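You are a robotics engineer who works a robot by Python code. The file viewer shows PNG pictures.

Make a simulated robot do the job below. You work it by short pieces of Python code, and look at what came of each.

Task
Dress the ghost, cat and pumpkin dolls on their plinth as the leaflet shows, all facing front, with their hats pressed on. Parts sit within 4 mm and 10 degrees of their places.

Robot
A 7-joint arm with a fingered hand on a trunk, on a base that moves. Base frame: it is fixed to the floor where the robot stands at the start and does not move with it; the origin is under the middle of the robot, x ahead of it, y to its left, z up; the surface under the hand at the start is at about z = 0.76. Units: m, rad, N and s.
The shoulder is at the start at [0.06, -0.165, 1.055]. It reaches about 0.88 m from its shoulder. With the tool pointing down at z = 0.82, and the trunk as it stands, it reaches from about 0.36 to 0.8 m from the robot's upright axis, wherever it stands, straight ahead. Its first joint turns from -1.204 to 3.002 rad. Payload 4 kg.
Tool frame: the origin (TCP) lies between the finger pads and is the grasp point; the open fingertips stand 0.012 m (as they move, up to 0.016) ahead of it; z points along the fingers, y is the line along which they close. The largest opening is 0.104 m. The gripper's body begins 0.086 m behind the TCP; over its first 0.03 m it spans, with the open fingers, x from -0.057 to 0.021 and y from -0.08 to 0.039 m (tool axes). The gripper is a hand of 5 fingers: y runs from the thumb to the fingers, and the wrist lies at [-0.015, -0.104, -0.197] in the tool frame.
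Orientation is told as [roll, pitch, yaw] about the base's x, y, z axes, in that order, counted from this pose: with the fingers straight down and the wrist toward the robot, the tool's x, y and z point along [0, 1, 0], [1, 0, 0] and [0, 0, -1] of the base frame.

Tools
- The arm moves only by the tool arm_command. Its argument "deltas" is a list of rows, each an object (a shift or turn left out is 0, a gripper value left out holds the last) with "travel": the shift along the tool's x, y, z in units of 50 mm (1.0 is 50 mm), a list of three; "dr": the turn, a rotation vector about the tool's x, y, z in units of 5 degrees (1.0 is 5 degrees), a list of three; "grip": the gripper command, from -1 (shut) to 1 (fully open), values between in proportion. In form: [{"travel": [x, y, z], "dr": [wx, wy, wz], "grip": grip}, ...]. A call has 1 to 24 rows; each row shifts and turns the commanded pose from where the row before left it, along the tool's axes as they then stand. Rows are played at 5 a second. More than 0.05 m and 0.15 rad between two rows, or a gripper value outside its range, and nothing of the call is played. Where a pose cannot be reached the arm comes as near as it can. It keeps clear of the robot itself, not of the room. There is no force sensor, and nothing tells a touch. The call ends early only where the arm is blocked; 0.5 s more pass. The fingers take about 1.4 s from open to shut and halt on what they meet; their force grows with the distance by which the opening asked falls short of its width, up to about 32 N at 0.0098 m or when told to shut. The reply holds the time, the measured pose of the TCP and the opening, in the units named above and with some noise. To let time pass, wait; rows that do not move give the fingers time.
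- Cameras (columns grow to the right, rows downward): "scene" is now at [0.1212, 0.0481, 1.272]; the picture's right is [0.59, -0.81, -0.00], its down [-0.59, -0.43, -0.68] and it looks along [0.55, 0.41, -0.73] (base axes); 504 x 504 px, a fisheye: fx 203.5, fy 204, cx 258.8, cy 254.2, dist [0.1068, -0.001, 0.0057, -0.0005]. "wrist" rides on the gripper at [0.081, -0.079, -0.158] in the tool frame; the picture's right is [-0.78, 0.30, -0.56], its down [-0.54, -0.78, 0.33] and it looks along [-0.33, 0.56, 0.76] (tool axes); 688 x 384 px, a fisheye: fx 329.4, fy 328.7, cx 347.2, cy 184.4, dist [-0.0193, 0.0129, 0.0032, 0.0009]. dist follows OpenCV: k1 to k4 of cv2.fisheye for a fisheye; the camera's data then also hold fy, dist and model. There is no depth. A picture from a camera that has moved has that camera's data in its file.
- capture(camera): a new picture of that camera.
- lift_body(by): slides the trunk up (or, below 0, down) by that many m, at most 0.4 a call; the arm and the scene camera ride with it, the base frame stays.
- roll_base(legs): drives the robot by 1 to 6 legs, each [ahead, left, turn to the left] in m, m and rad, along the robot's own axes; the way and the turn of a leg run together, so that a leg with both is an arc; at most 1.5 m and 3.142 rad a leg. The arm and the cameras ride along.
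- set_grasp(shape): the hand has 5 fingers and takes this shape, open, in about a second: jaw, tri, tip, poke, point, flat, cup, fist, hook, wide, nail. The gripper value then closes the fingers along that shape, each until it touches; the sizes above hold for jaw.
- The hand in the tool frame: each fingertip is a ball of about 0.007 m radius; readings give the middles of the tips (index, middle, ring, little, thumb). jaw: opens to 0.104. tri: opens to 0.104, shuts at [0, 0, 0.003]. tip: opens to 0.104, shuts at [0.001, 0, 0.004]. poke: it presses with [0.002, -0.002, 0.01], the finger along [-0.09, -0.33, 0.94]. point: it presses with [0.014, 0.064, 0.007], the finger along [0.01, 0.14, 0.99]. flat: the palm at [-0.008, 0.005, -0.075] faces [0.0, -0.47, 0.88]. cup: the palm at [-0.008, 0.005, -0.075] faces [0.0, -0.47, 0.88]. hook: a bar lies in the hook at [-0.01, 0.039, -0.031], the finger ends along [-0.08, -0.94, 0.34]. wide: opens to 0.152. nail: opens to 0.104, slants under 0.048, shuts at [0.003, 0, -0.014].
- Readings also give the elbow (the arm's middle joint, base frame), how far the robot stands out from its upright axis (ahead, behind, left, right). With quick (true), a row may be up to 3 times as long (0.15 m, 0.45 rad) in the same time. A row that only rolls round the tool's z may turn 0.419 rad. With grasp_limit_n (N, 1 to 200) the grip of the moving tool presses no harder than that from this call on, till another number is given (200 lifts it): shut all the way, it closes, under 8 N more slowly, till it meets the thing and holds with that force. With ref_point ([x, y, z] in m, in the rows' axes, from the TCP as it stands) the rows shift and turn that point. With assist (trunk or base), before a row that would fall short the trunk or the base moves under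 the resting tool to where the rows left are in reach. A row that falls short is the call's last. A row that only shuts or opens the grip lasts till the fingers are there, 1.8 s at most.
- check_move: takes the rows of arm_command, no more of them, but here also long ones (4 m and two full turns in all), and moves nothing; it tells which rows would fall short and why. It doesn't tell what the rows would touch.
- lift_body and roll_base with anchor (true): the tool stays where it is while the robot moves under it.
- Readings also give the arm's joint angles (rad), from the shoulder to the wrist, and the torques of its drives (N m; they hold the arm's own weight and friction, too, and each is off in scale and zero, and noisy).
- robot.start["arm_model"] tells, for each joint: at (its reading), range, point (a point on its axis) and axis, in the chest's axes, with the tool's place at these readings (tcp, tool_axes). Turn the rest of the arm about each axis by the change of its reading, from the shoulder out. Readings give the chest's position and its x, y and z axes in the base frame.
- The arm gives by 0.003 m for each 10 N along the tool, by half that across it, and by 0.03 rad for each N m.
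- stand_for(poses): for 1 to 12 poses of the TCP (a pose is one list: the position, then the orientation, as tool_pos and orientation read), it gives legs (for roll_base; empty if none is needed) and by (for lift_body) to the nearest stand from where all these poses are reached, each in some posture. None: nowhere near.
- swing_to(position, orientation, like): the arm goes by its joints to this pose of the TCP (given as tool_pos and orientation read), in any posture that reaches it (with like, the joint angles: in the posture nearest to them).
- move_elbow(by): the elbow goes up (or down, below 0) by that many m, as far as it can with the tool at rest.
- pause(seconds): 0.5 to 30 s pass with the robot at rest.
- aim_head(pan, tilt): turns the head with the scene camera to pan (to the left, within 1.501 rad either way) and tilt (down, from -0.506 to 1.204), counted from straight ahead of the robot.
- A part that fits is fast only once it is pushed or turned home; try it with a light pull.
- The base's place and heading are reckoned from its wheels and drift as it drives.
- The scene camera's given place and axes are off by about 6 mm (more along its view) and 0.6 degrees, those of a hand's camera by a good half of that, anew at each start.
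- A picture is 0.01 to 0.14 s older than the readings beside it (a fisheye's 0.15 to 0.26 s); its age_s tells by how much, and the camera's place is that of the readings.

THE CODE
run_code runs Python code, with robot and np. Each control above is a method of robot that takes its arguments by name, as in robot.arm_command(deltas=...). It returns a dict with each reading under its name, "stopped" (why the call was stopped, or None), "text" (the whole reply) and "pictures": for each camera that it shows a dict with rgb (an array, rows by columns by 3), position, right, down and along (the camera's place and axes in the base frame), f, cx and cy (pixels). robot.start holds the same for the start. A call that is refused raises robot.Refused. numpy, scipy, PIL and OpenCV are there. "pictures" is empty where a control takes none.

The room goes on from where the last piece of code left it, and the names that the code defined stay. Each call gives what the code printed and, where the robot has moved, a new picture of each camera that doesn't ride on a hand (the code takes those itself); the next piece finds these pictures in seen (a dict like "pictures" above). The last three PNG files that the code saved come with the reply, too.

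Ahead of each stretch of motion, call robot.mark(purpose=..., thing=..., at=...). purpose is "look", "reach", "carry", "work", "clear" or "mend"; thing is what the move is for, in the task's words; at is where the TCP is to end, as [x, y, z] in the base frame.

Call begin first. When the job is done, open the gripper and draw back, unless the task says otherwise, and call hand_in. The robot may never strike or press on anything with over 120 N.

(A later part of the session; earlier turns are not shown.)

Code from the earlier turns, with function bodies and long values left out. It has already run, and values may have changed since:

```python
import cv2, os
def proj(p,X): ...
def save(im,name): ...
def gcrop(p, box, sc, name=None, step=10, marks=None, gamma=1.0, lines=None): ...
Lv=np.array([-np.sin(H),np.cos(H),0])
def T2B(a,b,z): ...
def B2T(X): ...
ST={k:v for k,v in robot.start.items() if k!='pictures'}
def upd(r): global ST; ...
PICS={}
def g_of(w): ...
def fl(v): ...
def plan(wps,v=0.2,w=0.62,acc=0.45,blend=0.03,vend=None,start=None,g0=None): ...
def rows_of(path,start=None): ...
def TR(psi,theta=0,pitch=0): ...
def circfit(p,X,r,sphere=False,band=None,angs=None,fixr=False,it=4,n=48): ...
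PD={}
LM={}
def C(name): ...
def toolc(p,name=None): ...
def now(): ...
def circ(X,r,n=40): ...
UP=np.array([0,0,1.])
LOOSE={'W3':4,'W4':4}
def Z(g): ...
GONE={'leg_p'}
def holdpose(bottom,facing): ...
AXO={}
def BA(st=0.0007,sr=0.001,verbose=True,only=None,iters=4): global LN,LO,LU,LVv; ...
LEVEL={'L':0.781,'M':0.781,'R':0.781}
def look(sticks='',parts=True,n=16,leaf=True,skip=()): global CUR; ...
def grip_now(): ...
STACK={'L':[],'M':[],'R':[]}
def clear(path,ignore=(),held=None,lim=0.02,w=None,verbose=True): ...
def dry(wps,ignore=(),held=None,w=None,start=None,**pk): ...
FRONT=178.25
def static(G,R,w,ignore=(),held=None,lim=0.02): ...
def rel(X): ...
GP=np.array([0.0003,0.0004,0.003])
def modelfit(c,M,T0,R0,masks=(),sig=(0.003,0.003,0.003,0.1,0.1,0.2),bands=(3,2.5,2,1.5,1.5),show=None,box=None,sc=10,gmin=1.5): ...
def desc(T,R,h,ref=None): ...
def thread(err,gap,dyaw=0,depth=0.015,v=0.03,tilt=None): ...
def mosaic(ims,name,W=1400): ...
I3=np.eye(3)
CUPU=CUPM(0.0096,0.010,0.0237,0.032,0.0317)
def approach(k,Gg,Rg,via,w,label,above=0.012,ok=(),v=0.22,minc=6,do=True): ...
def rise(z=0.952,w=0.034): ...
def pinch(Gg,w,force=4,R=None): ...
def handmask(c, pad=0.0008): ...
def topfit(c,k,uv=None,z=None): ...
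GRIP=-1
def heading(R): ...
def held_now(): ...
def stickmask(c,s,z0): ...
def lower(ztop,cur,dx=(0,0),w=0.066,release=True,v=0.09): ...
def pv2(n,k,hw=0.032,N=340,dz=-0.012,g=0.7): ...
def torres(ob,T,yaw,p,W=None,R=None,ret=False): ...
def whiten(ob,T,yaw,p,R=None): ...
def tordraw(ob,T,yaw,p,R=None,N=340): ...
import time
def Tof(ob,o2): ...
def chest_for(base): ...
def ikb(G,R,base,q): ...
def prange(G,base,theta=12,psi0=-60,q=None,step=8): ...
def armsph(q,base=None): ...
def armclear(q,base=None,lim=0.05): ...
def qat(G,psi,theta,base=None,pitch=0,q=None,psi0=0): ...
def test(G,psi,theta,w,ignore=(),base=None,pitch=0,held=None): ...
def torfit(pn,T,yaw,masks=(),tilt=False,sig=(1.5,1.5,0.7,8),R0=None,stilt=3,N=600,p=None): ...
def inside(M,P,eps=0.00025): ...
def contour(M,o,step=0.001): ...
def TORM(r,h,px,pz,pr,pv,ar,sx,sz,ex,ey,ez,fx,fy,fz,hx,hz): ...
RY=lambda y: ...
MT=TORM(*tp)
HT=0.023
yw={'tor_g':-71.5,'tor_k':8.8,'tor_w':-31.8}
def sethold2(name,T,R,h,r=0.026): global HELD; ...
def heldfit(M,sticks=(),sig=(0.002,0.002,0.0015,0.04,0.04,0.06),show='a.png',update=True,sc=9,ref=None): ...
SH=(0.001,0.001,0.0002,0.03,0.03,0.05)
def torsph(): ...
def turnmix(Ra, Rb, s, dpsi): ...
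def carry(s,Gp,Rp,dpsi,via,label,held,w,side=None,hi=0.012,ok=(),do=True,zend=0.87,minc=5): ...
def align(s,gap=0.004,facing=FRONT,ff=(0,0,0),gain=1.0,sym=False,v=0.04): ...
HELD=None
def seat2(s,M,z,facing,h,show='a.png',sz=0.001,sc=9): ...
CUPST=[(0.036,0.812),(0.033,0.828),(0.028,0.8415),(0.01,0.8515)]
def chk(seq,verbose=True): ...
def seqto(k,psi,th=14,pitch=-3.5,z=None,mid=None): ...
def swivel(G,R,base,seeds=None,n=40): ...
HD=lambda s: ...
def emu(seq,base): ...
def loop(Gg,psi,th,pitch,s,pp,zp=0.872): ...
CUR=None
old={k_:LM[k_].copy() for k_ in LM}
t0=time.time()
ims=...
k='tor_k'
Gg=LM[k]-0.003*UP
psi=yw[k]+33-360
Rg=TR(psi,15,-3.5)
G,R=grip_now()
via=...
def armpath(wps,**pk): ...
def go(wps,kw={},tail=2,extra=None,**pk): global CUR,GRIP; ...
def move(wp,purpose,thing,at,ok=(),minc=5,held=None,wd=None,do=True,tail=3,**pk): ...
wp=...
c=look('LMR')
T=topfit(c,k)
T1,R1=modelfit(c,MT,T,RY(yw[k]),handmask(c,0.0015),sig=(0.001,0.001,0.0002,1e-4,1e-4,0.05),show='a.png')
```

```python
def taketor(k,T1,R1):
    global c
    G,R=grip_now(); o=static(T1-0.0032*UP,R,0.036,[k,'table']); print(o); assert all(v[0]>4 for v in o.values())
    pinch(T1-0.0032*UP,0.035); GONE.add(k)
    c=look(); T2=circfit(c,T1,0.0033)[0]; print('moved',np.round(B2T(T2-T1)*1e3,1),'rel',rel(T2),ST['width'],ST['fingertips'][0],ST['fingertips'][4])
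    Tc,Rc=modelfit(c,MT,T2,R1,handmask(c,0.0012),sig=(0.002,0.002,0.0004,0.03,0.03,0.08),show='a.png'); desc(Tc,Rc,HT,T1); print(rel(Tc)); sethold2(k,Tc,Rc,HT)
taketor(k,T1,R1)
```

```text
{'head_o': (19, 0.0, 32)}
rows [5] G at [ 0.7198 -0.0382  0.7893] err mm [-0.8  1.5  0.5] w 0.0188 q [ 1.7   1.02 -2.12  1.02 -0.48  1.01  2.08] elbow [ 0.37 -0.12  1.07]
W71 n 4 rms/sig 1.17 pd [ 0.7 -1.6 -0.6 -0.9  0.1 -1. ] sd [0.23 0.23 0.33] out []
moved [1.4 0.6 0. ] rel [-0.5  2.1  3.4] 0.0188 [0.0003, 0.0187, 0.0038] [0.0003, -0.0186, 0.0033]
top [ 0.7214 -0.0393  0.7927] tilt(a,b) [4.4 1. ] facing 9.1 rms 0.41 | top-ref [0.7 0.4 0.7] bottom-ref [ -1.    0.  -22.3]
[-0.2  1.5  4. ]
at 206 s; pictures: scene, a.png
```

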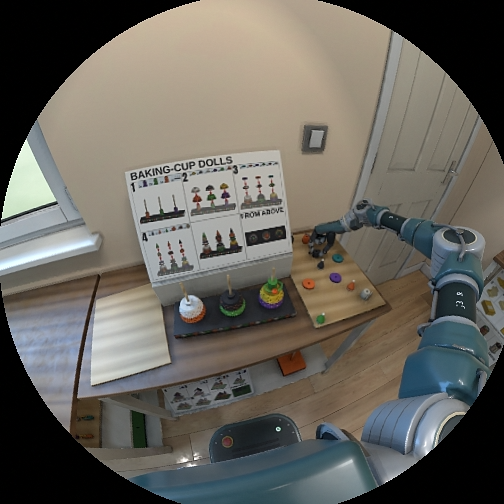

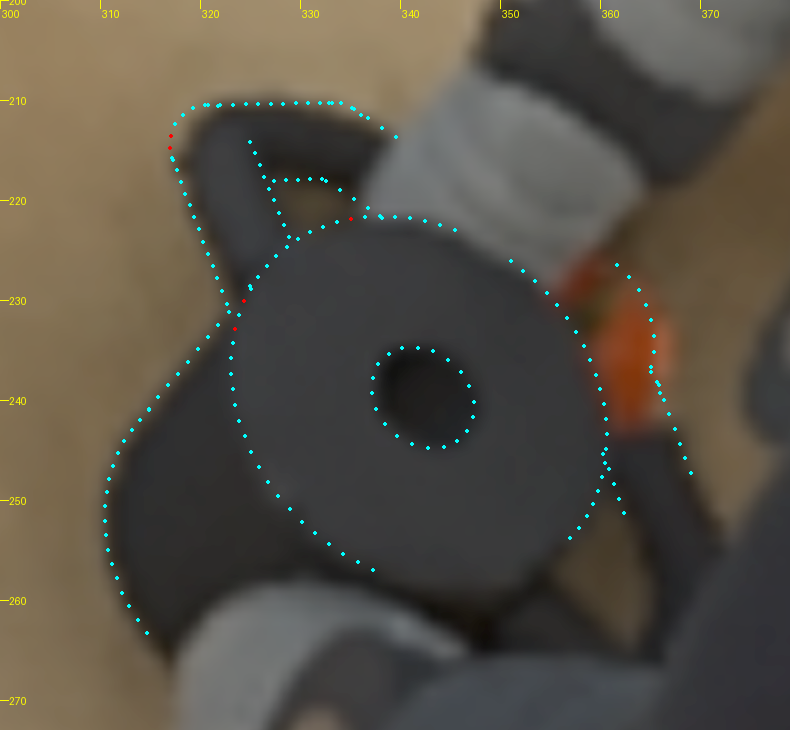

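```python
def carrywp(Gp,Rp,dpsi,via,hi=0.012):
    G0,R=grip_now(); return [(v,turnmix(R,Rp,f,dpsi),-1) for v,f in via]+[(Gp+hi*UP,Rp,-1),(Gp,Rp,-1)]
Gp,Rp=holdpose(LM['tipM']+0.0075*UP,FRONT); G,R=grip_now(); dp=(heading(Rp)-heading(R))%360; print(B2T(Gp),heading(Rp),dp,Rp.T@UP)
via=[(G+0.035*UP,0.03),(T2B(0.69,-0.03,0.88),0.2),(T2B(0.62,0.02,0.94),0.45),(T2B(0.585,0.10,0.972),0.68),(T2B(0.572,0.19,0.975),0.88),(Gp+0.016*UP-0.035*Lv,0.98)]
wp=carrywp(Gp,Rp,dp,via,0.01); move(wp,'carry','black torso',np.r_[Gp[:2],0.872],held=torsph(),wd=0.024,do=False)
```

```text
[0.5716 0.2914 0.9505] -149.80900944587518 169.31681122975502 [ 0.222   0.1291 -0.9665]
clearance mm,row,sphere: {'table': (-4, 0.0, 68), 'stickM': (-3, 25.0, 68), 'head_o': (20, 0.0, 32)}
arm {'leaflet': (42, 20)} q end [ 2.2  -0.02 -2.3   1.35 -0.6   1.95  0.46] 0.0
25 rows; every row is in reach
at 206 s; pictures: scene
```

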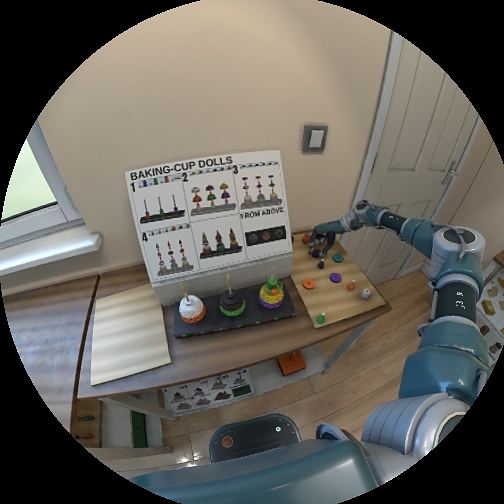

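```python
move(wp,'carry','black torso',np.r_[Gp[:2],0.872],held=torsph(),wd=0.024,ok=['stickM'],v=0.26,w=0.735)
def hubcheck(s,z=0.852):
    c=C(CUR); T0=np.r_[LM['tip'+s][:2],z]; Tc,Rc=modelfit(c,CUPU,T0,I3,handmask(c,0.0012)+[stickmask(c,s,z)]+heldmask(c),sig=(0.002,0.002,0.0003,0.015,0.015,0.001)); print('hub offset',np.round(B2T(Tc-T0)*1e3,1),'rms %.2f'%modelfit.rms); return B2T(Tc-T0)
def heldmask(c,pad=0.002):
    if HELD is None: return []
    t,R=toolc(PICS[CUR],CUR); T=t+R@HELD['top']; ax=R@HELD['R']@UP
    return [cv2.convexHull(np.vstack([proj(c,circ(T-z*ax,HELD.get('rb',0.0125)+pad,24)) for z in (0,HELD['h'])]).astype(np.float32))[:,0]]
c=look('LMR'); Tc,Rc=heldfit(MT,sig=SH,ref=LM['tipM']); hubcheck('M'); save(c['rgb'],'b.png')
```

```text
clearance mm,row,sphere: {'table': (-4, 0.0, 68), 'stickM': (-3, 24.0, 68), 'head_o': (20, 0.0, 32)}
arm {'leaflet': (41, 20)} q end [ 2.2  -0.02 -2.3   1.35 -0.6   1.95  0.46] 0.0
24 rows; every row is in reach
rows [24, 3] G at [0.5721 0.2959 0.9491] err mm [ 0.5  4.4 -1.4] w 0.0196 q [ 2.14  0.03 -2.19  1.36 -0.66  1.99  0.54] elbow [0.47 0.16 1.23]
W72 n 18 rms/sig 1.05 pd [ 2.3 -2.4  0.7  0.9 -0.9 -2.6] sd [0.2  0.16 0.29] out [('axL', [4.0, 0.0]), ('axR', [4.0, 0.0])]
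top [0.5735 0.2934 0.9539] tilt(a,b) [0.6 0.3] facing 178.0 rms 0.46 | top-ref [ 3.   2.5 29.7] bottom-ref [2.7 2.4 6.7]
  slip [0.6 0.6 0.1] rot [-0.5  0.6 -0.1] rel [-0.3  0.4  4.2] w 0.0196
hub offset [-0.1  0.5  0.4] rms 0.48
at 212 s; pictures: scene, a.png, b.png
```

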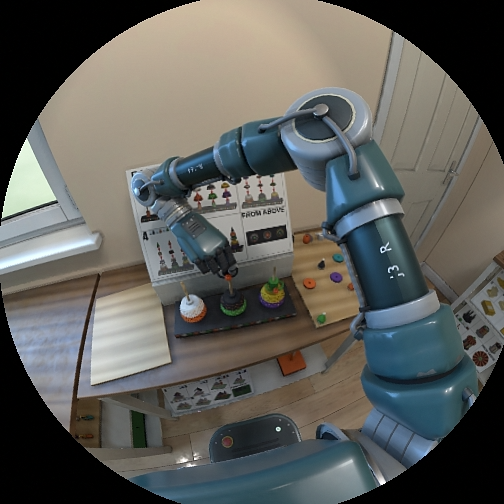

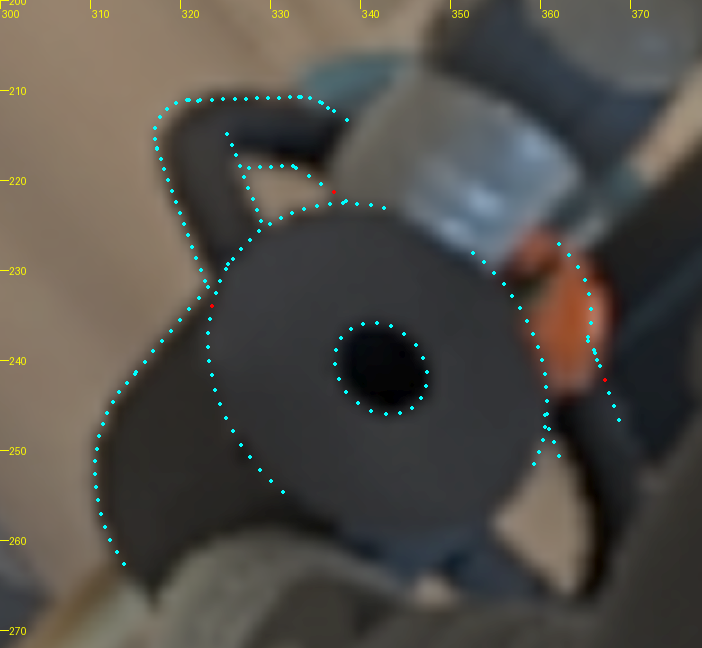

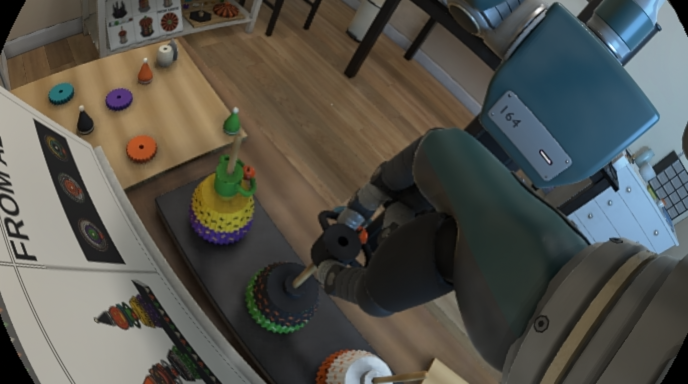

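```python
BA(only=['W69','W70','W71','W72'],iters=3); c=C(CUR); Tc,Rc=heldfit(MT,sig=SH,ref=LM['tipM'],show=None); ho=hubcheck('M')
align('M',0.0048,ff=(0.5*ho[0],0.5*ho[1],0),gain=0.85)
c=look('LMR'); Tc,Rc=heldfit(MT,sig=SH,ref=LM['tipM']); ho=hubcheck('M')
```

```text
cost 533.6 dof 3366 wrist [-0.9  0.  -2.3  1.   5.7 -2.5] +- [0.2 0.3 0.5 0.3 0.3 0.4]
scene [-3.7 -0.1 -2.  -4.4  8.7 -7.6] drift {0: array([-0.4,  0.4, -2.7]), 2: array([-0.6,  1.8,  0.2])}
W69 14 rms/sig 0.52 [-1.2  1.5  1.4 -0.6 -1.   1.4] []
W70 5 rms/sig 0.42 [ 0.7 -0.4 -0.  -0.3 -0.1 -0.2] []
W71 4 rms/sig 0.50 [-0.3 -0.1 -0.7 -0.4  0.5 -0.4] []
W72 18 rms/sig 0.88 [ 0.8 -1.   0.6  0.7 -0.5 -0.9] [('axR', [1.0, 0.1])]
top [0.5736 0.2934 0.954 ] tilt(a,b) [0.6 0.4] facing 177.9 rms 0.46 | top-ref [ 3.2  2.6 29.9] bottom-ref [3.  2.5 6.9]
  slip [0.1 0.1 0.1] rot [-0. -0. -0.] rel [-0.3  0.3  4.3] w 0.0196
hub offset [0.  0.6 0.4] rms 0.49
rows [5] G at [0.5727 0.291  0.9472] err mm [ 1.3 -0.3 -0.7] w 0.0196 q [ 2.14  0.04 -2.19  1.38 -0.67  1.98  0.54] elbow [0.47 0.16 1.23]
W73 n 15 rms/sig 1.10 pd [ 0.2 -1.6  0.5  0.2  0.1 -0.7] sd [0.19 0.15 0.3 ] out [('axR', [6.0, 0.0])]
top [0.5721 0.2897 0.9521] tilt(a,b) [-0.   0.5] facing 178.5 rms 0.46 | top-ref [ 1.6 -1.1 28. ] bottom-ref [ 1.6 -1.3  5. ]
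  slip [0.  0.  0.1] rot [-0.1 -0.1  0.1] rel [-0.4  0.3  4.4] w 0.0196
hub offset [-0.   0.4  0.5] rms 0.50
at 213 s; pictures: scene, a.png
```

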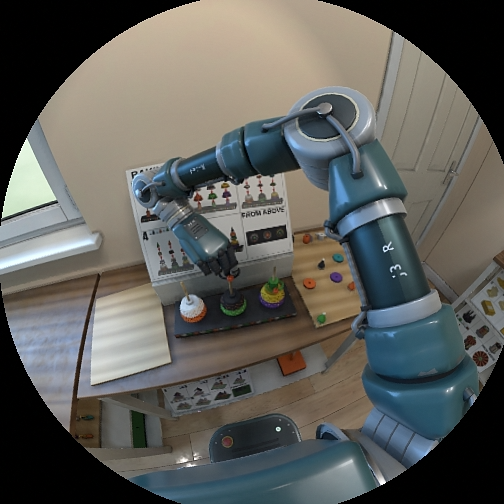

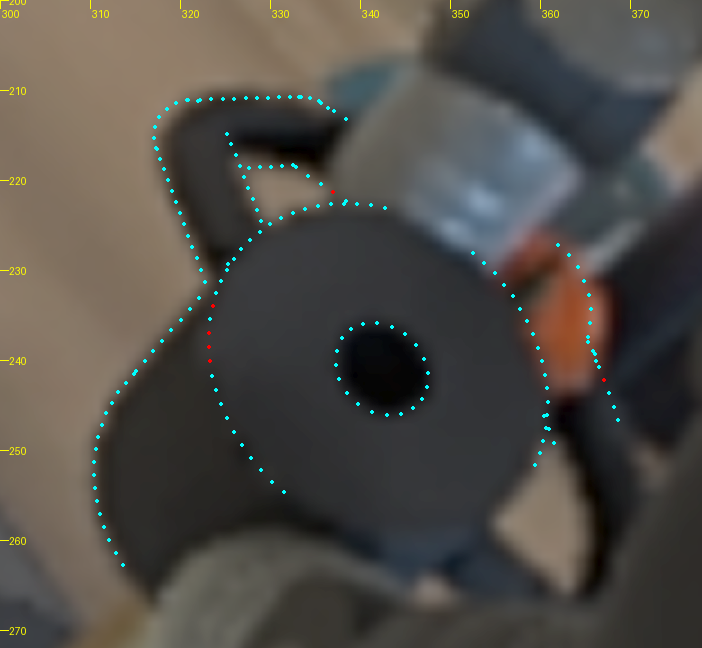

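```python
thread((0.0013,-0.0014),0.005,dyaw=0,depth=0.026,v=0.03)
prev=c; c=look('LR'); T0=held_now(); print('hand-side',np.round(B2T(T0-LM['tipM'])*1e3,1)); Tc,Rc=heldfit(MT,['M'],sig=(0.002,0.002,0.001,0.05,0.05,0.06),ref=LM['tipM'],update=False)
mosaic([gcrop(x,(285,195,385,305),7,gamma=0.7) for x in (prev,c)],'b.png')
```

```text
rows [9] G at [0.5721 0.2922 0.9155] err mm [ 0.9  1.2 -1.2] w 0.0196 q [ 2.09  0.03 -2.21  1.4  -0.7   1.92  0.56] elbow [0.48 0.16 1.21]
W74 n 15 rms/sig 1.01 pd [-0.8 -0.9  0.7 -0.1  0.2 -0. ] sd [0.16 0.12 0.27] out [('axL', [5.0, 0.0])]
hand-side [ 0.2  0.8 -3.4]
top [0.5706 0.2914 0.921 ] tilt(a,b) [-0.6  0.4] facing 178.2 rms 0.39 | top-ref [ 0.2  0.6 -3.1] bottom-ref [  0.4   0.4 -26.1]
  slip [-0.  -0.3  0.3] rot [ 0.2 -0.6 -0.3] rel [-0.2  0.4  4.7] w 0.0196
at 215 s; pictures: scene, a.png, b.png
```

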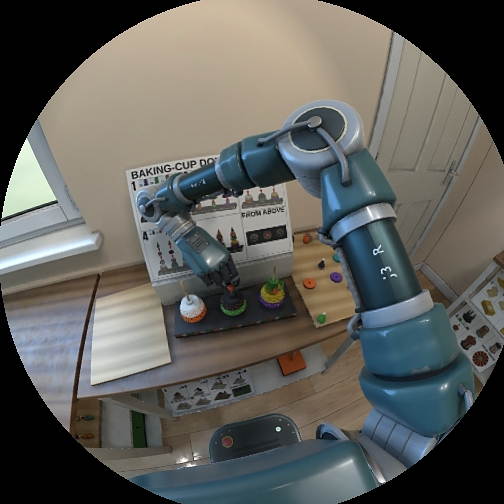

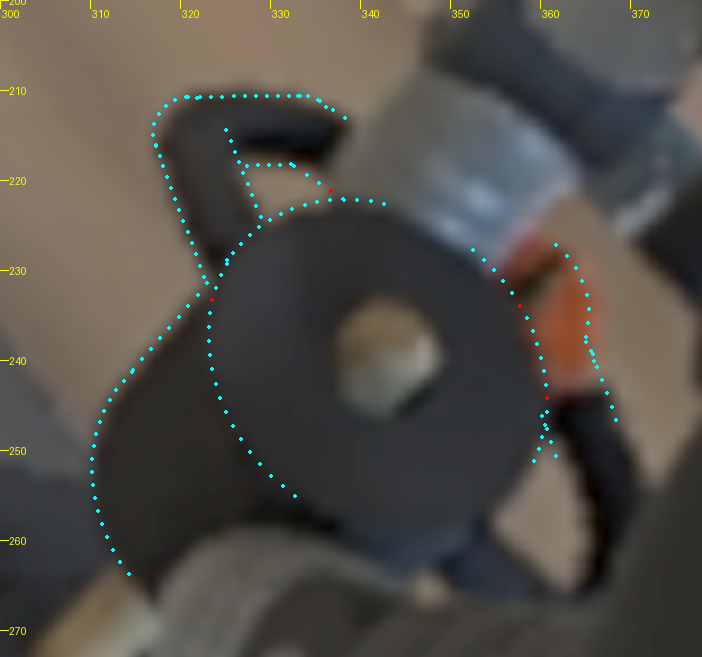

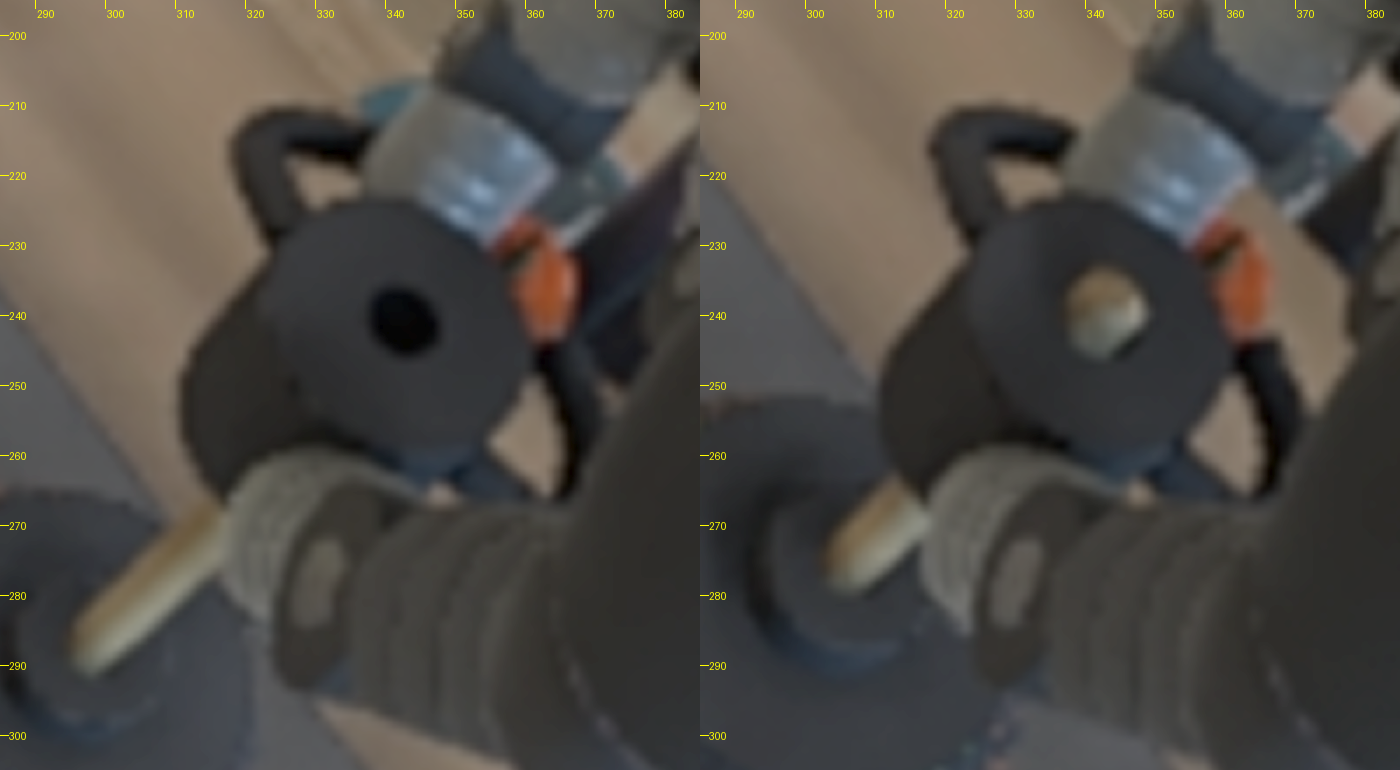

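```python
lower(0.8756,0.9203,(0,-0.0003),w=0.036); HELD=None
c=look('LR'); seat2('M',MT,0.875,FRONT,HT)
LEVEL['M']=0.875; STACK['M']=CUPST+[(0.0125,0.875),(0.028,0.868)]
k='tor_w'; Gg=LM[k]-0.003*UP; psi=yw[k]+34-360; Rg=TR(psi,15,-3.5); G,R=grip_now()
wp=[rise(0.945,0.036),(T2B(0.575,0.24,0.958),TR(-160,13,-6),None),(T2B(0.585,0.13,0.96),TR(-195,14,-3.5),None),(T2B(0.62,0.02,0.945),TR(-245,14,-3.5),None),(T2B(0.69,-0.05,0.91),TR(-295,14,-3.5),None),(T2B(0.77,-0.09,0.865),TR(-338,15,-3.5),None),(Gg+0.04*UP,TR(psi+2,15,-3.5),None),(Gg+0.016*UP,Rg,None)]
move(wp,'reach','white torso',Gg,ok=[k],do=False,v=0.26,w=0.735)
```

```text
clearance mm,row,sphere: {'stickM': (6, 6.0, 8)}
6 rows; every row is in reach
rows [9] G at [0.5732 0.2924 0.8719] err mm [2.2 1.2 0.3] w 0.0346 q [ 2.03  0.01 -2.25  1.41 -0.73  1.84  0.56] elbow [0.49 0.17 1.19]
W75 n 15 rms/sig 0.61 pd [-0.7 -1.8  0.3 -1.   0.4 -0.9] sd [0.12 0.1  0.21] out []
top [0.5713 0.2912 0.8766] tilt(a,b) [0.3 0.6] facing 181.3 rms 0.51 | top-ref [0.9 0.4 1.6] bottom-ref [  0.8   0.2 -21.4]
clearance mm,row,sphere: {'dollM5': (-7, 0.0, 10), 'tor_w': (3, 30.0, 10), 'dollM4': (3, 0.0, 0), 'stickM': (5, 1.3, 27), 'dollM3': (17, 0.0, 10), 'dollM2': (19, 0.0, 10)}
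arm {'leaflet': (37, 20)} q end [ 1.39  0.98 -1.47  0.86 -1.19  0.83  2.88] 0.0
30 rows; every row is in reach
at 218 s; pictures: scene, a.png
```

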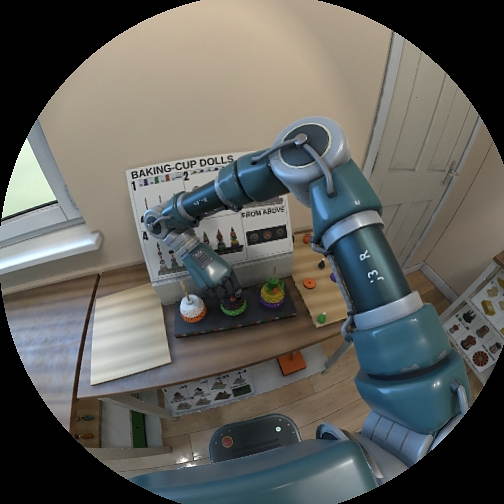

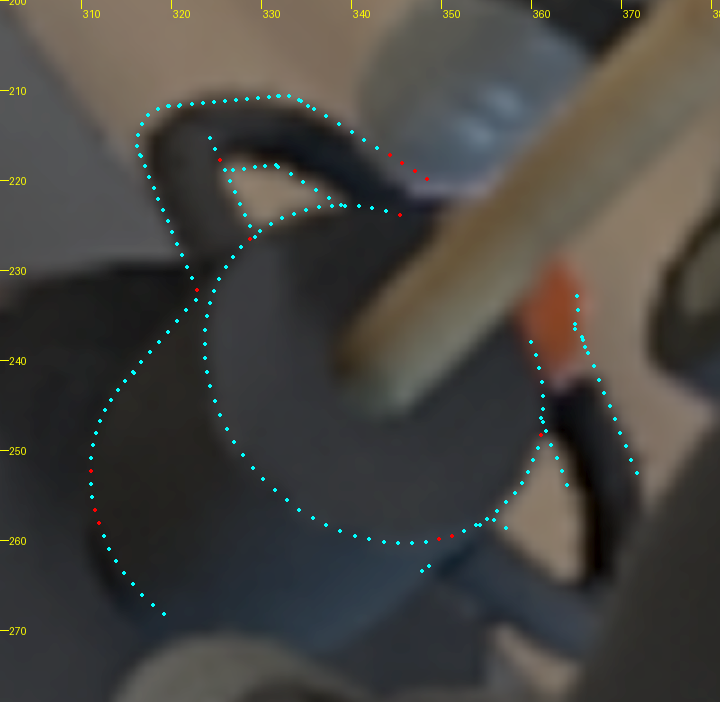

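```python
r=chk([(g,R_) for g,R_,_ in wp]+[(Gg,Rg)]); assert 'every row' in r['text']
move(wp,'reach','white torso',Gg,ok=[k,'dollM','stickM'],v=0.26,w=0.735)
c=look('LMR'); T=topfit(c,k); T1,R1=modelfit(c,MT,T,RY(yw[k]),handmask(c,0.0015),sig=(0.001,0.001,0.0002,1e-4,1e-4,0.05),show='a.png'); desc(T1,R1,HT,LM[k]); print(rel(T1)); save(c['rgb'],'b.png')
```

```text
every row is in reach
clearance mm,row,sphere: {'dollM5': (-7, 0.0, 10), 'tor_w': (3, 30.0, 10), 'dollM4': (3, 0.0, 0), 'stickM': (5, 1.3, 27), 'dollM3': (17, 0.0, 10), 'dollM2': (19, 0.0, 10)}
arm {'leaflet': (37, 20)} q end [ 1.39  0.98 -1.47  0.86 -1.19  0.83  2.88] 0.0
30 rows; every row is in reach
rows [24, 9] G at [ 0.8029 -0.102   0.8028] err mm [-4.9  2.6 -2. ] w 0.0346 q [ 1.78  0.96 -2.26  0.94 -0.58  0.61  2.7 ] elbow [ 0.39 -0.11  1.08]
W76 n 3 rms/sig 0.40 pd [ 0.6 -0.1  0.9  0.3 -0.4 -0.5] sd [0.3  0.28 0.39] out []
top [ 0.8078 -0.1045  0.792 ] tilt(a,b) [-0.  0.] facing 331.6 rms 0.51 | top-ref [-0.1  0.2  0.2] bottom-ref [ -0.1   0.2 -22.8]
[ -2.2   4.2 -11.7]
at 226 s; pictures: scene, a.png, b.png
```

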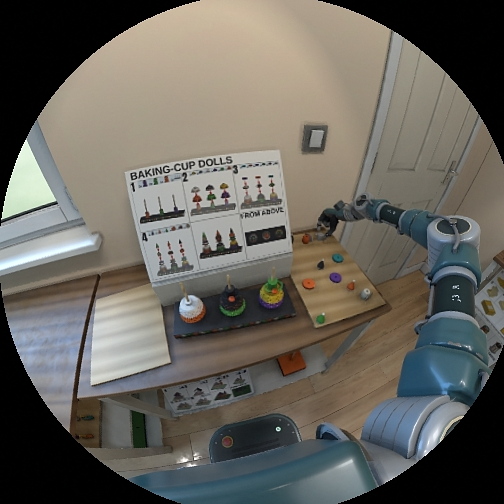

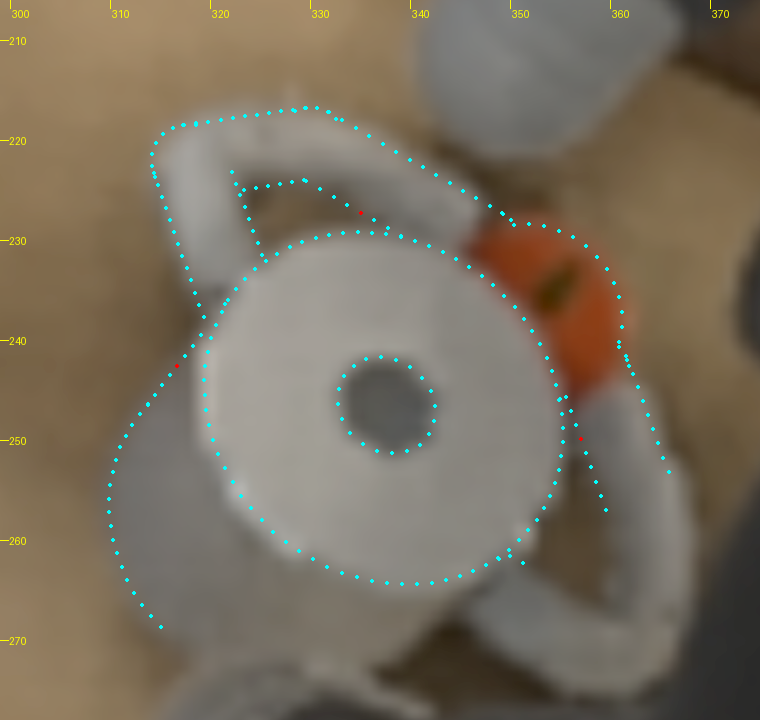

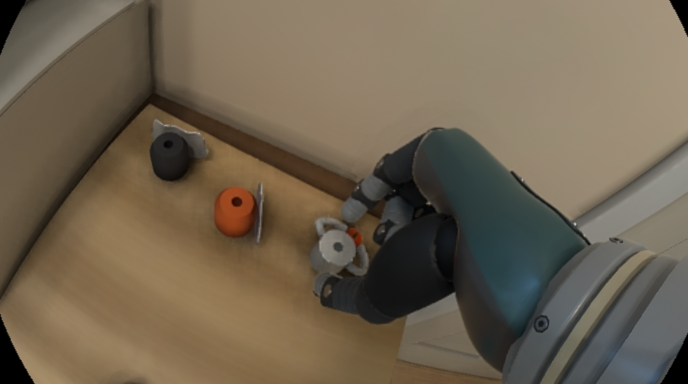

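```python
G,R=grip_now()
S=[(G+0.04*UP,R),(T2B(0.76,-0.08,0.88),TR(-335,14,-4)),(T2B(0.68,-0.04,0.92),TR(-295,14,-5)),(T2B(0.61,0.03,0.955),TR(-245,14,-5)),(T2B(0.58,0.14,0.975),TR(-195,13,-6)),(T2B(0.573,0.28,0.975),TR(-160,13,-7)),(HD('L')+0.012*UP,TR(-151,13,-7.5)),(HD('L'),TR(-151,13,-7.5)),(np.r_[HD('L')[:2],0.871],TR(-151,13,-7.5))]
r=chk(S); assert 'every row' in r['text']
robot.mark(purpose='reach',thing='white torso',at=fl(T1)); taketor(k,T1+0.0005*UP,R1)
```

```text
would fall short: row 7 (row 7: joint 2, 3, 6 at its end (1 is at the shoulder); short by 0.007 m and 0.017 rad; another posture of the arm reaches the last pose; with assist the robot looks for a place from which the rows are in reach)
Traceback (most recent call last):
  File "code133", line 3, in <module>
    r=chk(S); assert 'every row' in r['text']
                     ^^^^^^^^^^^^^^^^^^^^^^^^
AssertionError
at 226 s; pictures: scene
```

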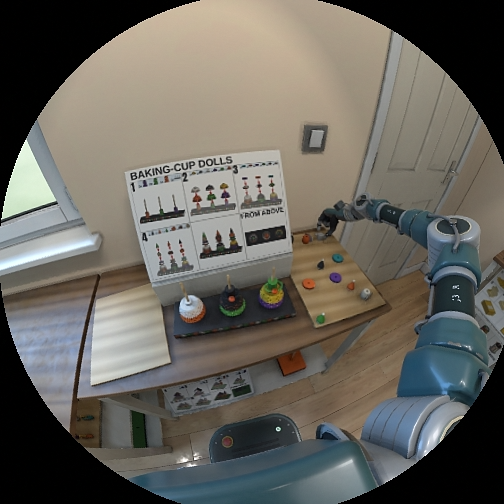

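```python
for pit,th,ps,dz in [(-7.5,13,-151,0),(-5,13,-151,0),(-4,13,-148,0),(-6,11,-148,0),(-7.5,10,-148,0),(-7.5,13,-151,0.04),(-7.5,13,-151,0.07)]:
    S=[(G+0.04*UP,R),(T2B(0.76,-0.08,0.88),TR(-335,14,-4)),(T2B(0.68,-0.04,0.92),TR(-295,14,-4)),(T2B(0.61,0.03,0.955),TR(-245,14,pit)),(T2B(0.58,0.14,0.97),TR(-195,th,pit)),(T2B(0.573,0.29,0.97),TR(-165,th,pit)),(HD('L')+0.012*UP-0.03*Lv,TR(ps-3,th,pit)),(HD('L')+0.008*UP,TR(ps,th,pit)),(HD('L'),TR(ps,th,pit)),(np.r_[HD('L')[:2],0.871],TR(ps,th,pit))]
    print(pit,th,ps,dz,end=' '); chk([S[0]]+[(g-dz*UP,R_) for g,R_ in S[1:]])
```

```text
-7.5 13 -151 0 every row is in reach
-5 13 -151 0 every row is in reach
-4 13 -148 0 every row is in reach
-6 11 -148 0 every row is in reach
-7.5 10 -148 0 every row is in reach
-7.5 13 -151 0.04 every row is in reach
-7.5 13 -151 0.07 every row is in reach
at 226 s; pictures: scene
```

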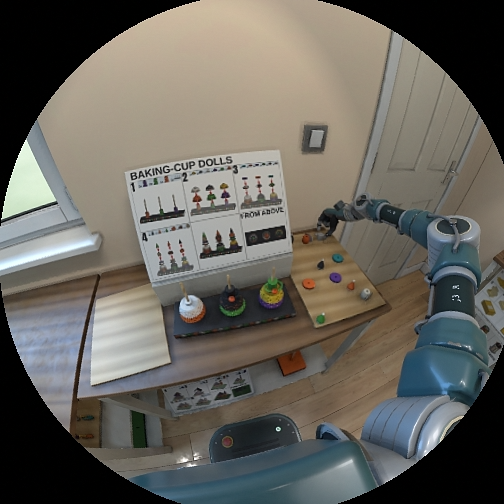

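```python
robot.mark(purpose='reach',thing='white torso',at=fl(T1))
Rn=TR(4,14,-2); pinch(T1-0.003*UP,0.035,R=Rn); GONE.add(k)
c=look(); T2=circfit(c,T1,0.0033)[0]; print('moved',np.round(B2T(T2-T1)*1e3,1),'rel',rel(T2),ST['width'],ST['fingertips'][0],ST['fingertips'][4])
Tc,Rc=modelfit(c,MT,T2,R1,handmask(c,0.0012),sig=(0.002,0.002,0.0004,0.03,0.03,0.08),show='a.png'); desc(Tc,Rc,HT,T1); print(rel(Tc)); sethold2(k,Tc,Rc,HT)
Gp,Rp=holdpose(LM['tipL']+0.0075*UP,FRONT); G,R=grip_now(); dp=(heading(Rp)-heading(R))%360; print(B2T(Gp),heading(Rp),dp,Rp.T@UP)
via=[(G+0.035*UP,0.03),(T2B(0.76,-0.08,0.875),0.16),(T2B(0.68,-0.04,0.92),0.33),(T2B(0.61,0.03,0.955),0.54),(T2B(0.58,0.14,0.968),0.76),(T2B(0.573,0.29,0.968),0.92),(Gp+0.012*UP-0.035*Lv,0.985)]
wp=carrywp(Gp,Rp,dp,via,0.008); move(wp,'carry','white torso',np.r_[Gp[:2],0.872],held=torsph(),wd=0.024,do=False,v=0.26,w=0.735); chk([(g,R_) for g,R_,_ in wp]+[(Gp-0.08*UP,Rp)]);
```

```text
rows [5] G at [ 0.8085 -0.1033  0.7882] err mm [ 0.7  1.2 -0.8] w 0.0168 q [ 1.71  0.9  -2.23  0.83 -0.56  0.68  2.63] elbow [ 0.4  -0.1   1.08]
W77 n 2 rms/sig 0.35 pd [-0.1 -0.5  0.3 -0.1 -0.   0. ] sd [0.33 0.33 0.54] out []
moved [ 1.  -0.5  0. ] rel [-1.2  0.4  3.5] 0.0168 [0.0, 0.0169, 0.0041] [-0.0007, -0.0191, 0.0028]
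top [ 0.8085 -0.1049  0.7923] tilt(a,b) [ 4.2 -2.3] facing 331.0 rms 0.43 | top-ref [ 0.7 -0.4  0.3] bottom-ref [ -1.    0.5 -22.6]
[-1.1  0.1  3.8]
[0.5741 0.4    0.9507] -149.01399014435447 207.38106940439522 [ 0.1985  0.1002 -0.975 ]
clearance mm,row,sphere: {'table': (-5, 0.0, 68), 'stickL': (-3, 29.0, 68), 'stickM': (14, 24.0, 68), 'stickR': (15, 21.0, 68)}
arm {'leaflet': (47, 20)} q end [ 2.21 -0.34 -2.42  1.07 -0.36  1.95  0.38] 0.005
29 rows; every row is in reach
every row is in reach
at 228 s; pictures: scene, a.png
```

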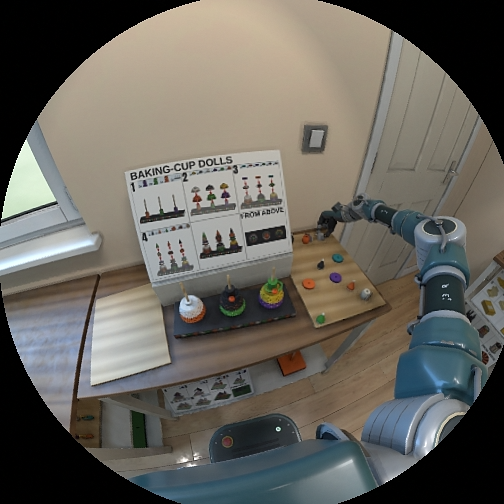

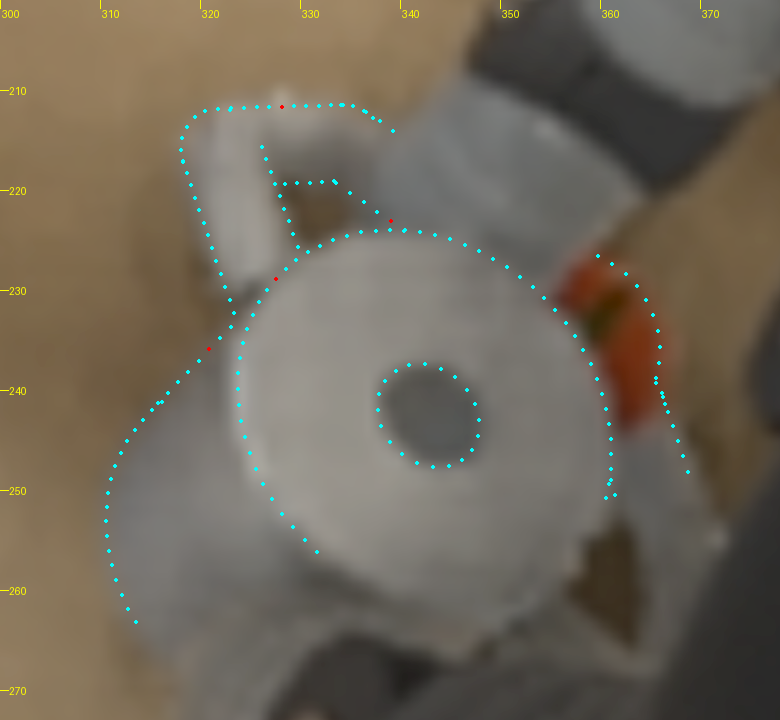

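```python
move(wp,'carry','white torso',np.r_[Gp[:2],0.872],held=torsph(),wd=0.024,ok=['stickL'],v=0.26,w=0.735)
c=look('LMR'); Tc,Rc=heldfit(MT,sig=SH,ref=LM['tipL']); ho=hubcheck('L'); save(c['rgb'],'b.png')
```

```text
clearance mm,row,sphere: {'table': (-5, 0.0, 68), 'stickL': (-3, 29.0, 68), 'stickM': (14, 24.0, 68), 'stickR': (15, 21.0, 68)}
arm {'leaflet': (47, 20)} q end [ 2.21 -0.34 -2.42  1.07 -0.36  1.95  0.38] 0.005
29 rows; every row is in reach
rows [24, 8] G at [0.5756 0.3975 0.9496] err mm [ 1.5 -2.5 -1.1] w 0.0185 q [ 2.15 -0.28 -2.29  1.05 -0.46  2.    0.46] elbow [0.46 0.27 1.22]
W78 n 22 rms/sig 0.66 pd [-0.1  1.4  1.1 -0.4 -0.2 -1. ] sd [0.19 0.14 0.19] out [('axM', [3.0, 0.0])]
top [0.5747 0.3997 0.9548] tilt(a,b) [-2.6 -0.4] facing 177.9 rms 0.51 | top-ref [ 1.  -1.2 30.7] bottom-ref [ 2.  -1.1  7.8]
  slip [-0.8 -0.1  0.2] rot [ 0.3 -2.5 -0.3] rel [-1.3  0.6  4. ] w 0.0185
hub offset [1.3 0.1 1. ] rms 0.47
at 236 s; pictures: scene, a.png, b.png
```

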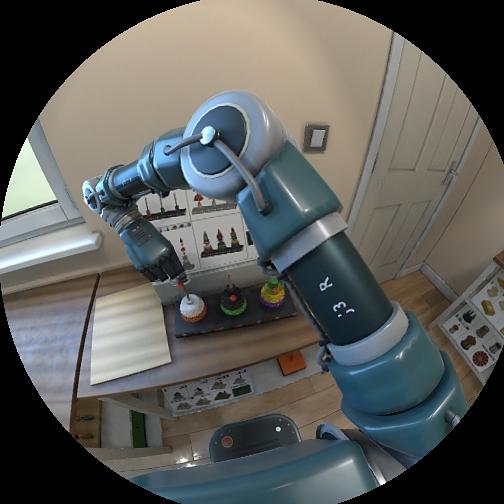

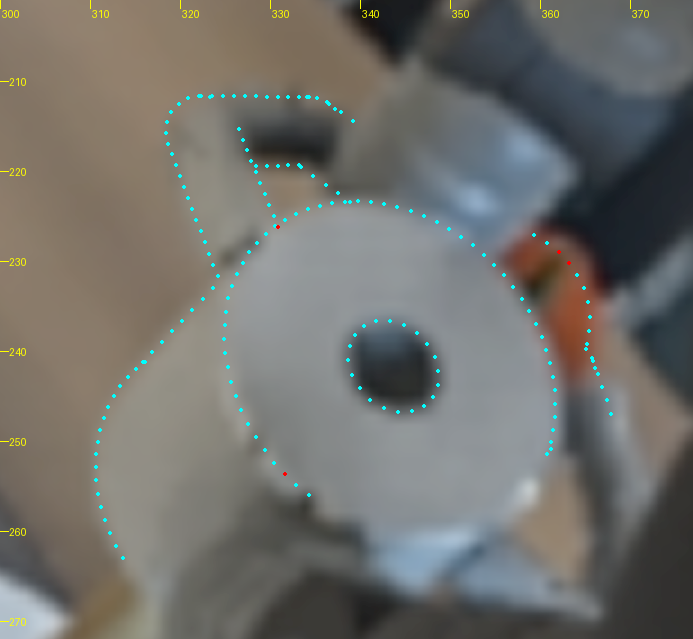

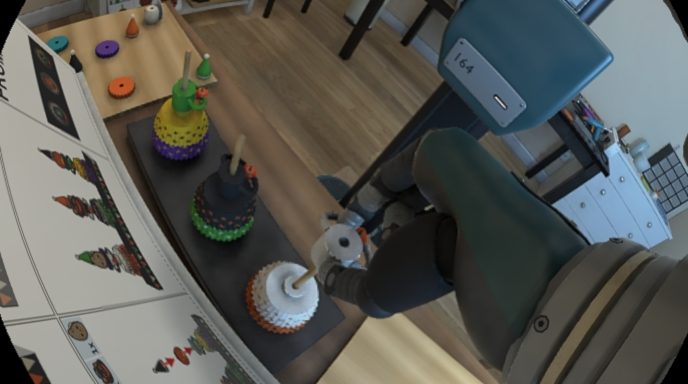

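```python
def stickview(s,z0,box,sc=10,name='a.png',r=0.0096):
    c=C(CUR); e=np.cross(UP,LM['tip'+s]-c['position']); e/=np.linalg.norm(e)
    return gcrop(c,box,sc,gamma=0.8,name=name,lines=[(proj(c,circ(np.r_[LM['tip'+s][:2],z0],r_,40)),(0,255,255)) for r_ in (r,0.0033)]+[(proj(c,np.array([np.r_[LM['tip'+s][:2],z] for z in (z0,0.924)])+sg*0.003*e),(255,0,255)) for sg in (1,-1)])
stickview('L',0.852,(270,245,335,310),13); print(AXO.get((CUR,'L')))
```

```text
[]
at 236 s; pictures: a.png
```

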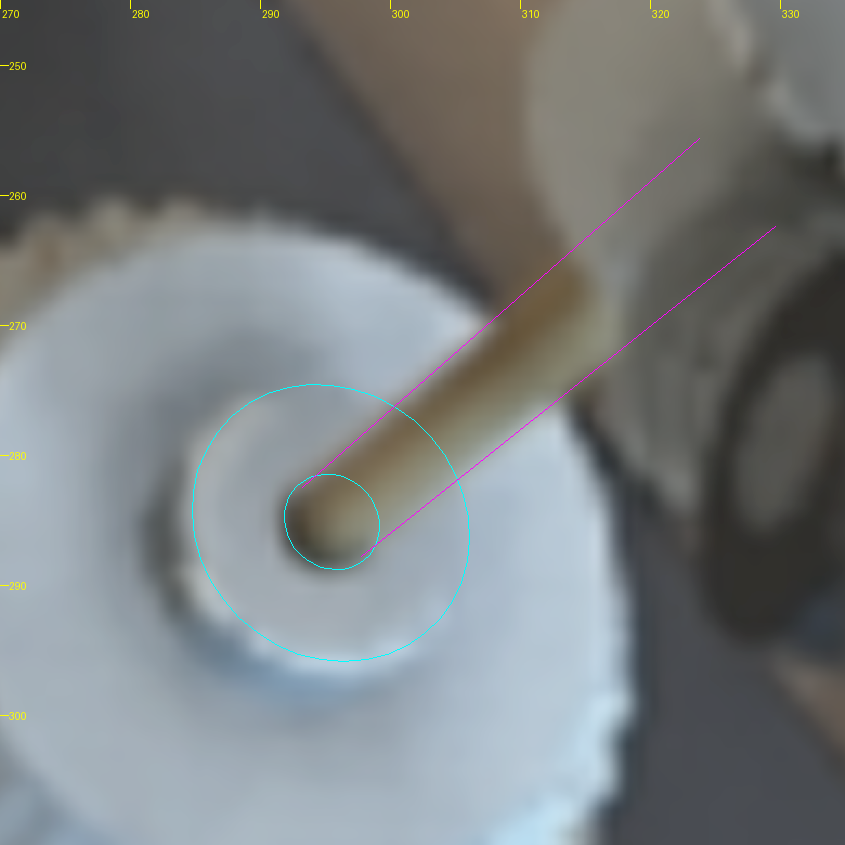

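```python
thread((0.0016,-0.0010),0.0075,dyaw=0,depth=0.026,v=0.03,tilt=0.35)
prev=c; c=look('MR'); T0=held_now(); print('hand-side',np.round(B2T(T0-LM['tipL'])*1e3,1)); Tc,Rc=heldfit(MT,['L'],sig=(0.002,0.002,0.001,0.05,0.05,0.06),ref=LM['tipL'],update=False)
mosaic([gcrop(x,(285,195,385,305),7,gamma=0.9) for x in (prev,c)],'b.png')
```

```text
rows [9] G at [0.576  0.4019 0.9179] err mm [1.5 2.  0.6] w 0.0193 q [ 2.02 -0.25 -2.18  1.05 -0.59  2.01  0.55] elbow [0.48 0.25 1.19]
W79 n 20 rms/sig 1.00 pd [ 0.3 -2.8 -0.8 -1.1  0.5  1.5] sd [0.15 0.11 0.15] out [('axM', [6.0, 0.0])]
hand-side [ 0.8 -1.3 -2.8]
top [0.5748 0.4002 0.923 ] tilt(a,b) [-1.4  0.3] facing 179.1 rms 0.50 | top-ref [ 1.1 -0.7 -1.1] bottom-ref [  1.6  -0.8 -24.1]
  slip [0.3 0.6 1.7] rot [-0.4  0.2  1.3] rel [-1.6 -0.1  5.8] w 0.0193
at 238 s; pictures: scene, a.png, b.png
```

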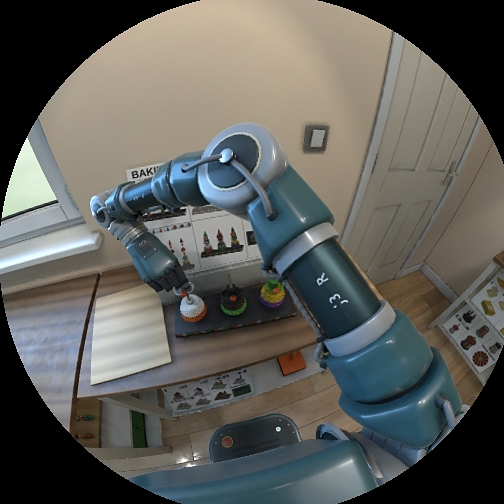

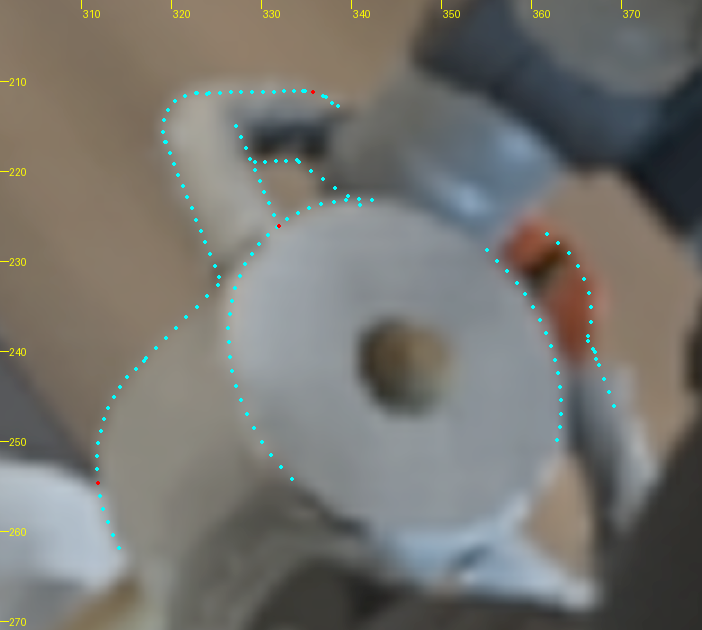

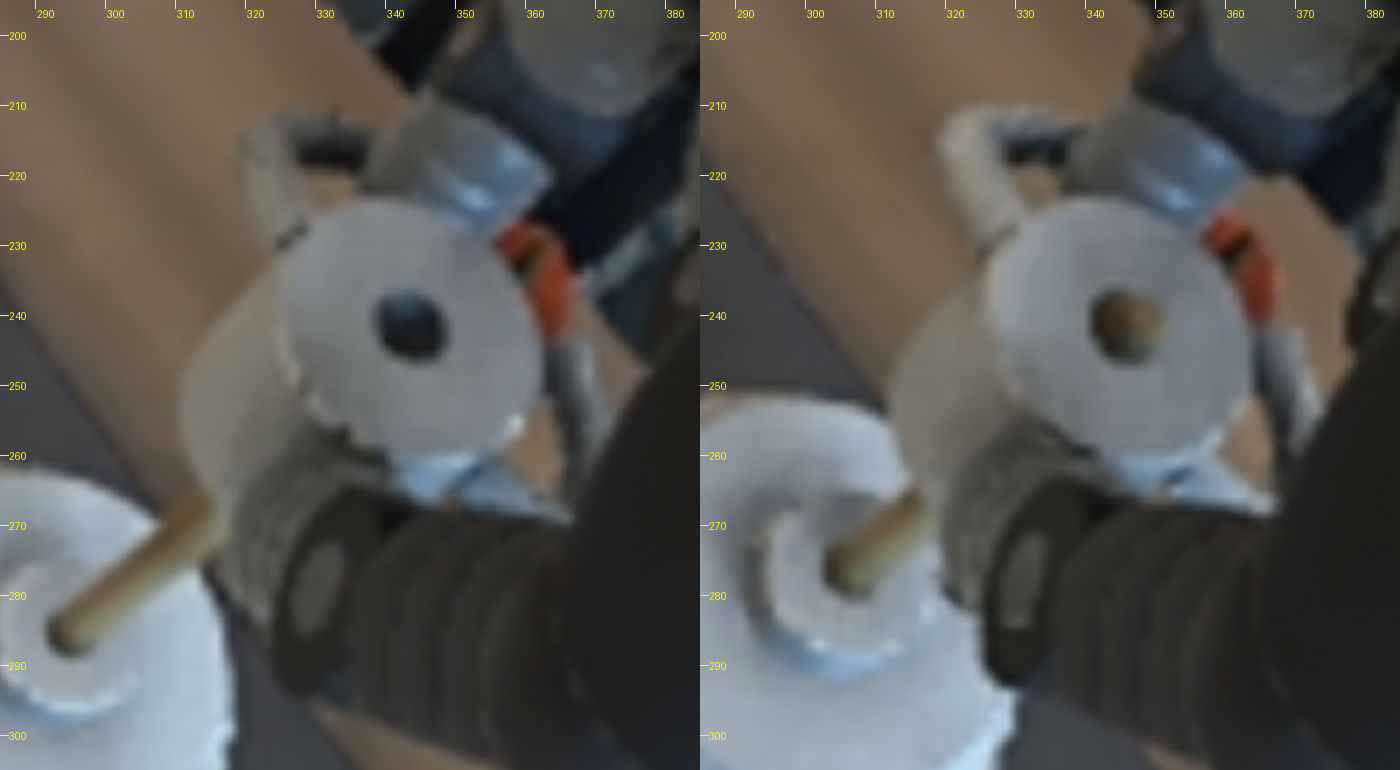

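```python
lower(0.8756,0.9218,(-0.0005,0.0003),w=0.036); HELD=None
c=look('MR'); seat2('L',MT,0.875,FRONT,HT)
LEVEL['L']=0.875; STACK['L']=CUPST+[(0.0125,0.875),(0.028,0.868)]
for s in 'MR':
    T0=np.r_[LM['tip'+s][:2],0.875]; Tc,Rc=modelfit(c,MT,T0,RY(FRONT),[stickmask(c,s,0.875)],sig=(0.0005,0.0005,0.002,0.02,0.02,0.12)); desc(Tc,Rc,HT,T0)
ims=[pv2(n,k_,0.028,280,dz=-0.004) for k_,ns in [('col_o',['W70','W69','W62','W68','W61']),('col_p',['W70','W5','W62','W68','W16']),('hat_k',['W70','W5','W62','W68','W11']),('hat_g',['W62','W0','W68','W69','W75'])] for n in ns]; mosaic(ims,'b.png')
```

```text
clearance mm,row,sphere: {'stickL': (3, 2.0, 27)}
6 rows; every row is in reach
rows [9] G at [0.5752 0.3991 0.8709] err mm [ 0.2  0.  -0.1] w 0.0366 q [ 1.86 -0.2  -2.04  1.08 -0.78  2.    0.65] elbow [0.5  0.24 1.14]
W80 n 11 rms/sig 0.38 pd [ 0.1 -1.4 -0.2 -0.1  0.   0.7] sd [0.13 0.11 0.14] out []
top [0.574  0.4002 0.8761] tilt(a,b) [-0.6  0. ] facing 182.2 rms 0.58 | top-ref [ 0.3 -0.7  1.1] bottom-ref [  0.5  -0.7 -21.9]
top [0.5716 0.2918 0.8762] tilt(a,b) [0.7 0.2] facing 180.8 rms 0.47 | top-ref [1.1 1.  1.2] bottom-ref [  0.8   0.9 -21.8]
top [0.5675 0.181  0.8758] tilt(a,b) [0.  0.7] facing 181.0 rms 0.50 | top-ref [0.2 0.3 0.8] bottom-ref [  0.2   0.1 -22.2]
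at 241 s; pictures: scene, a.png, b.png
```

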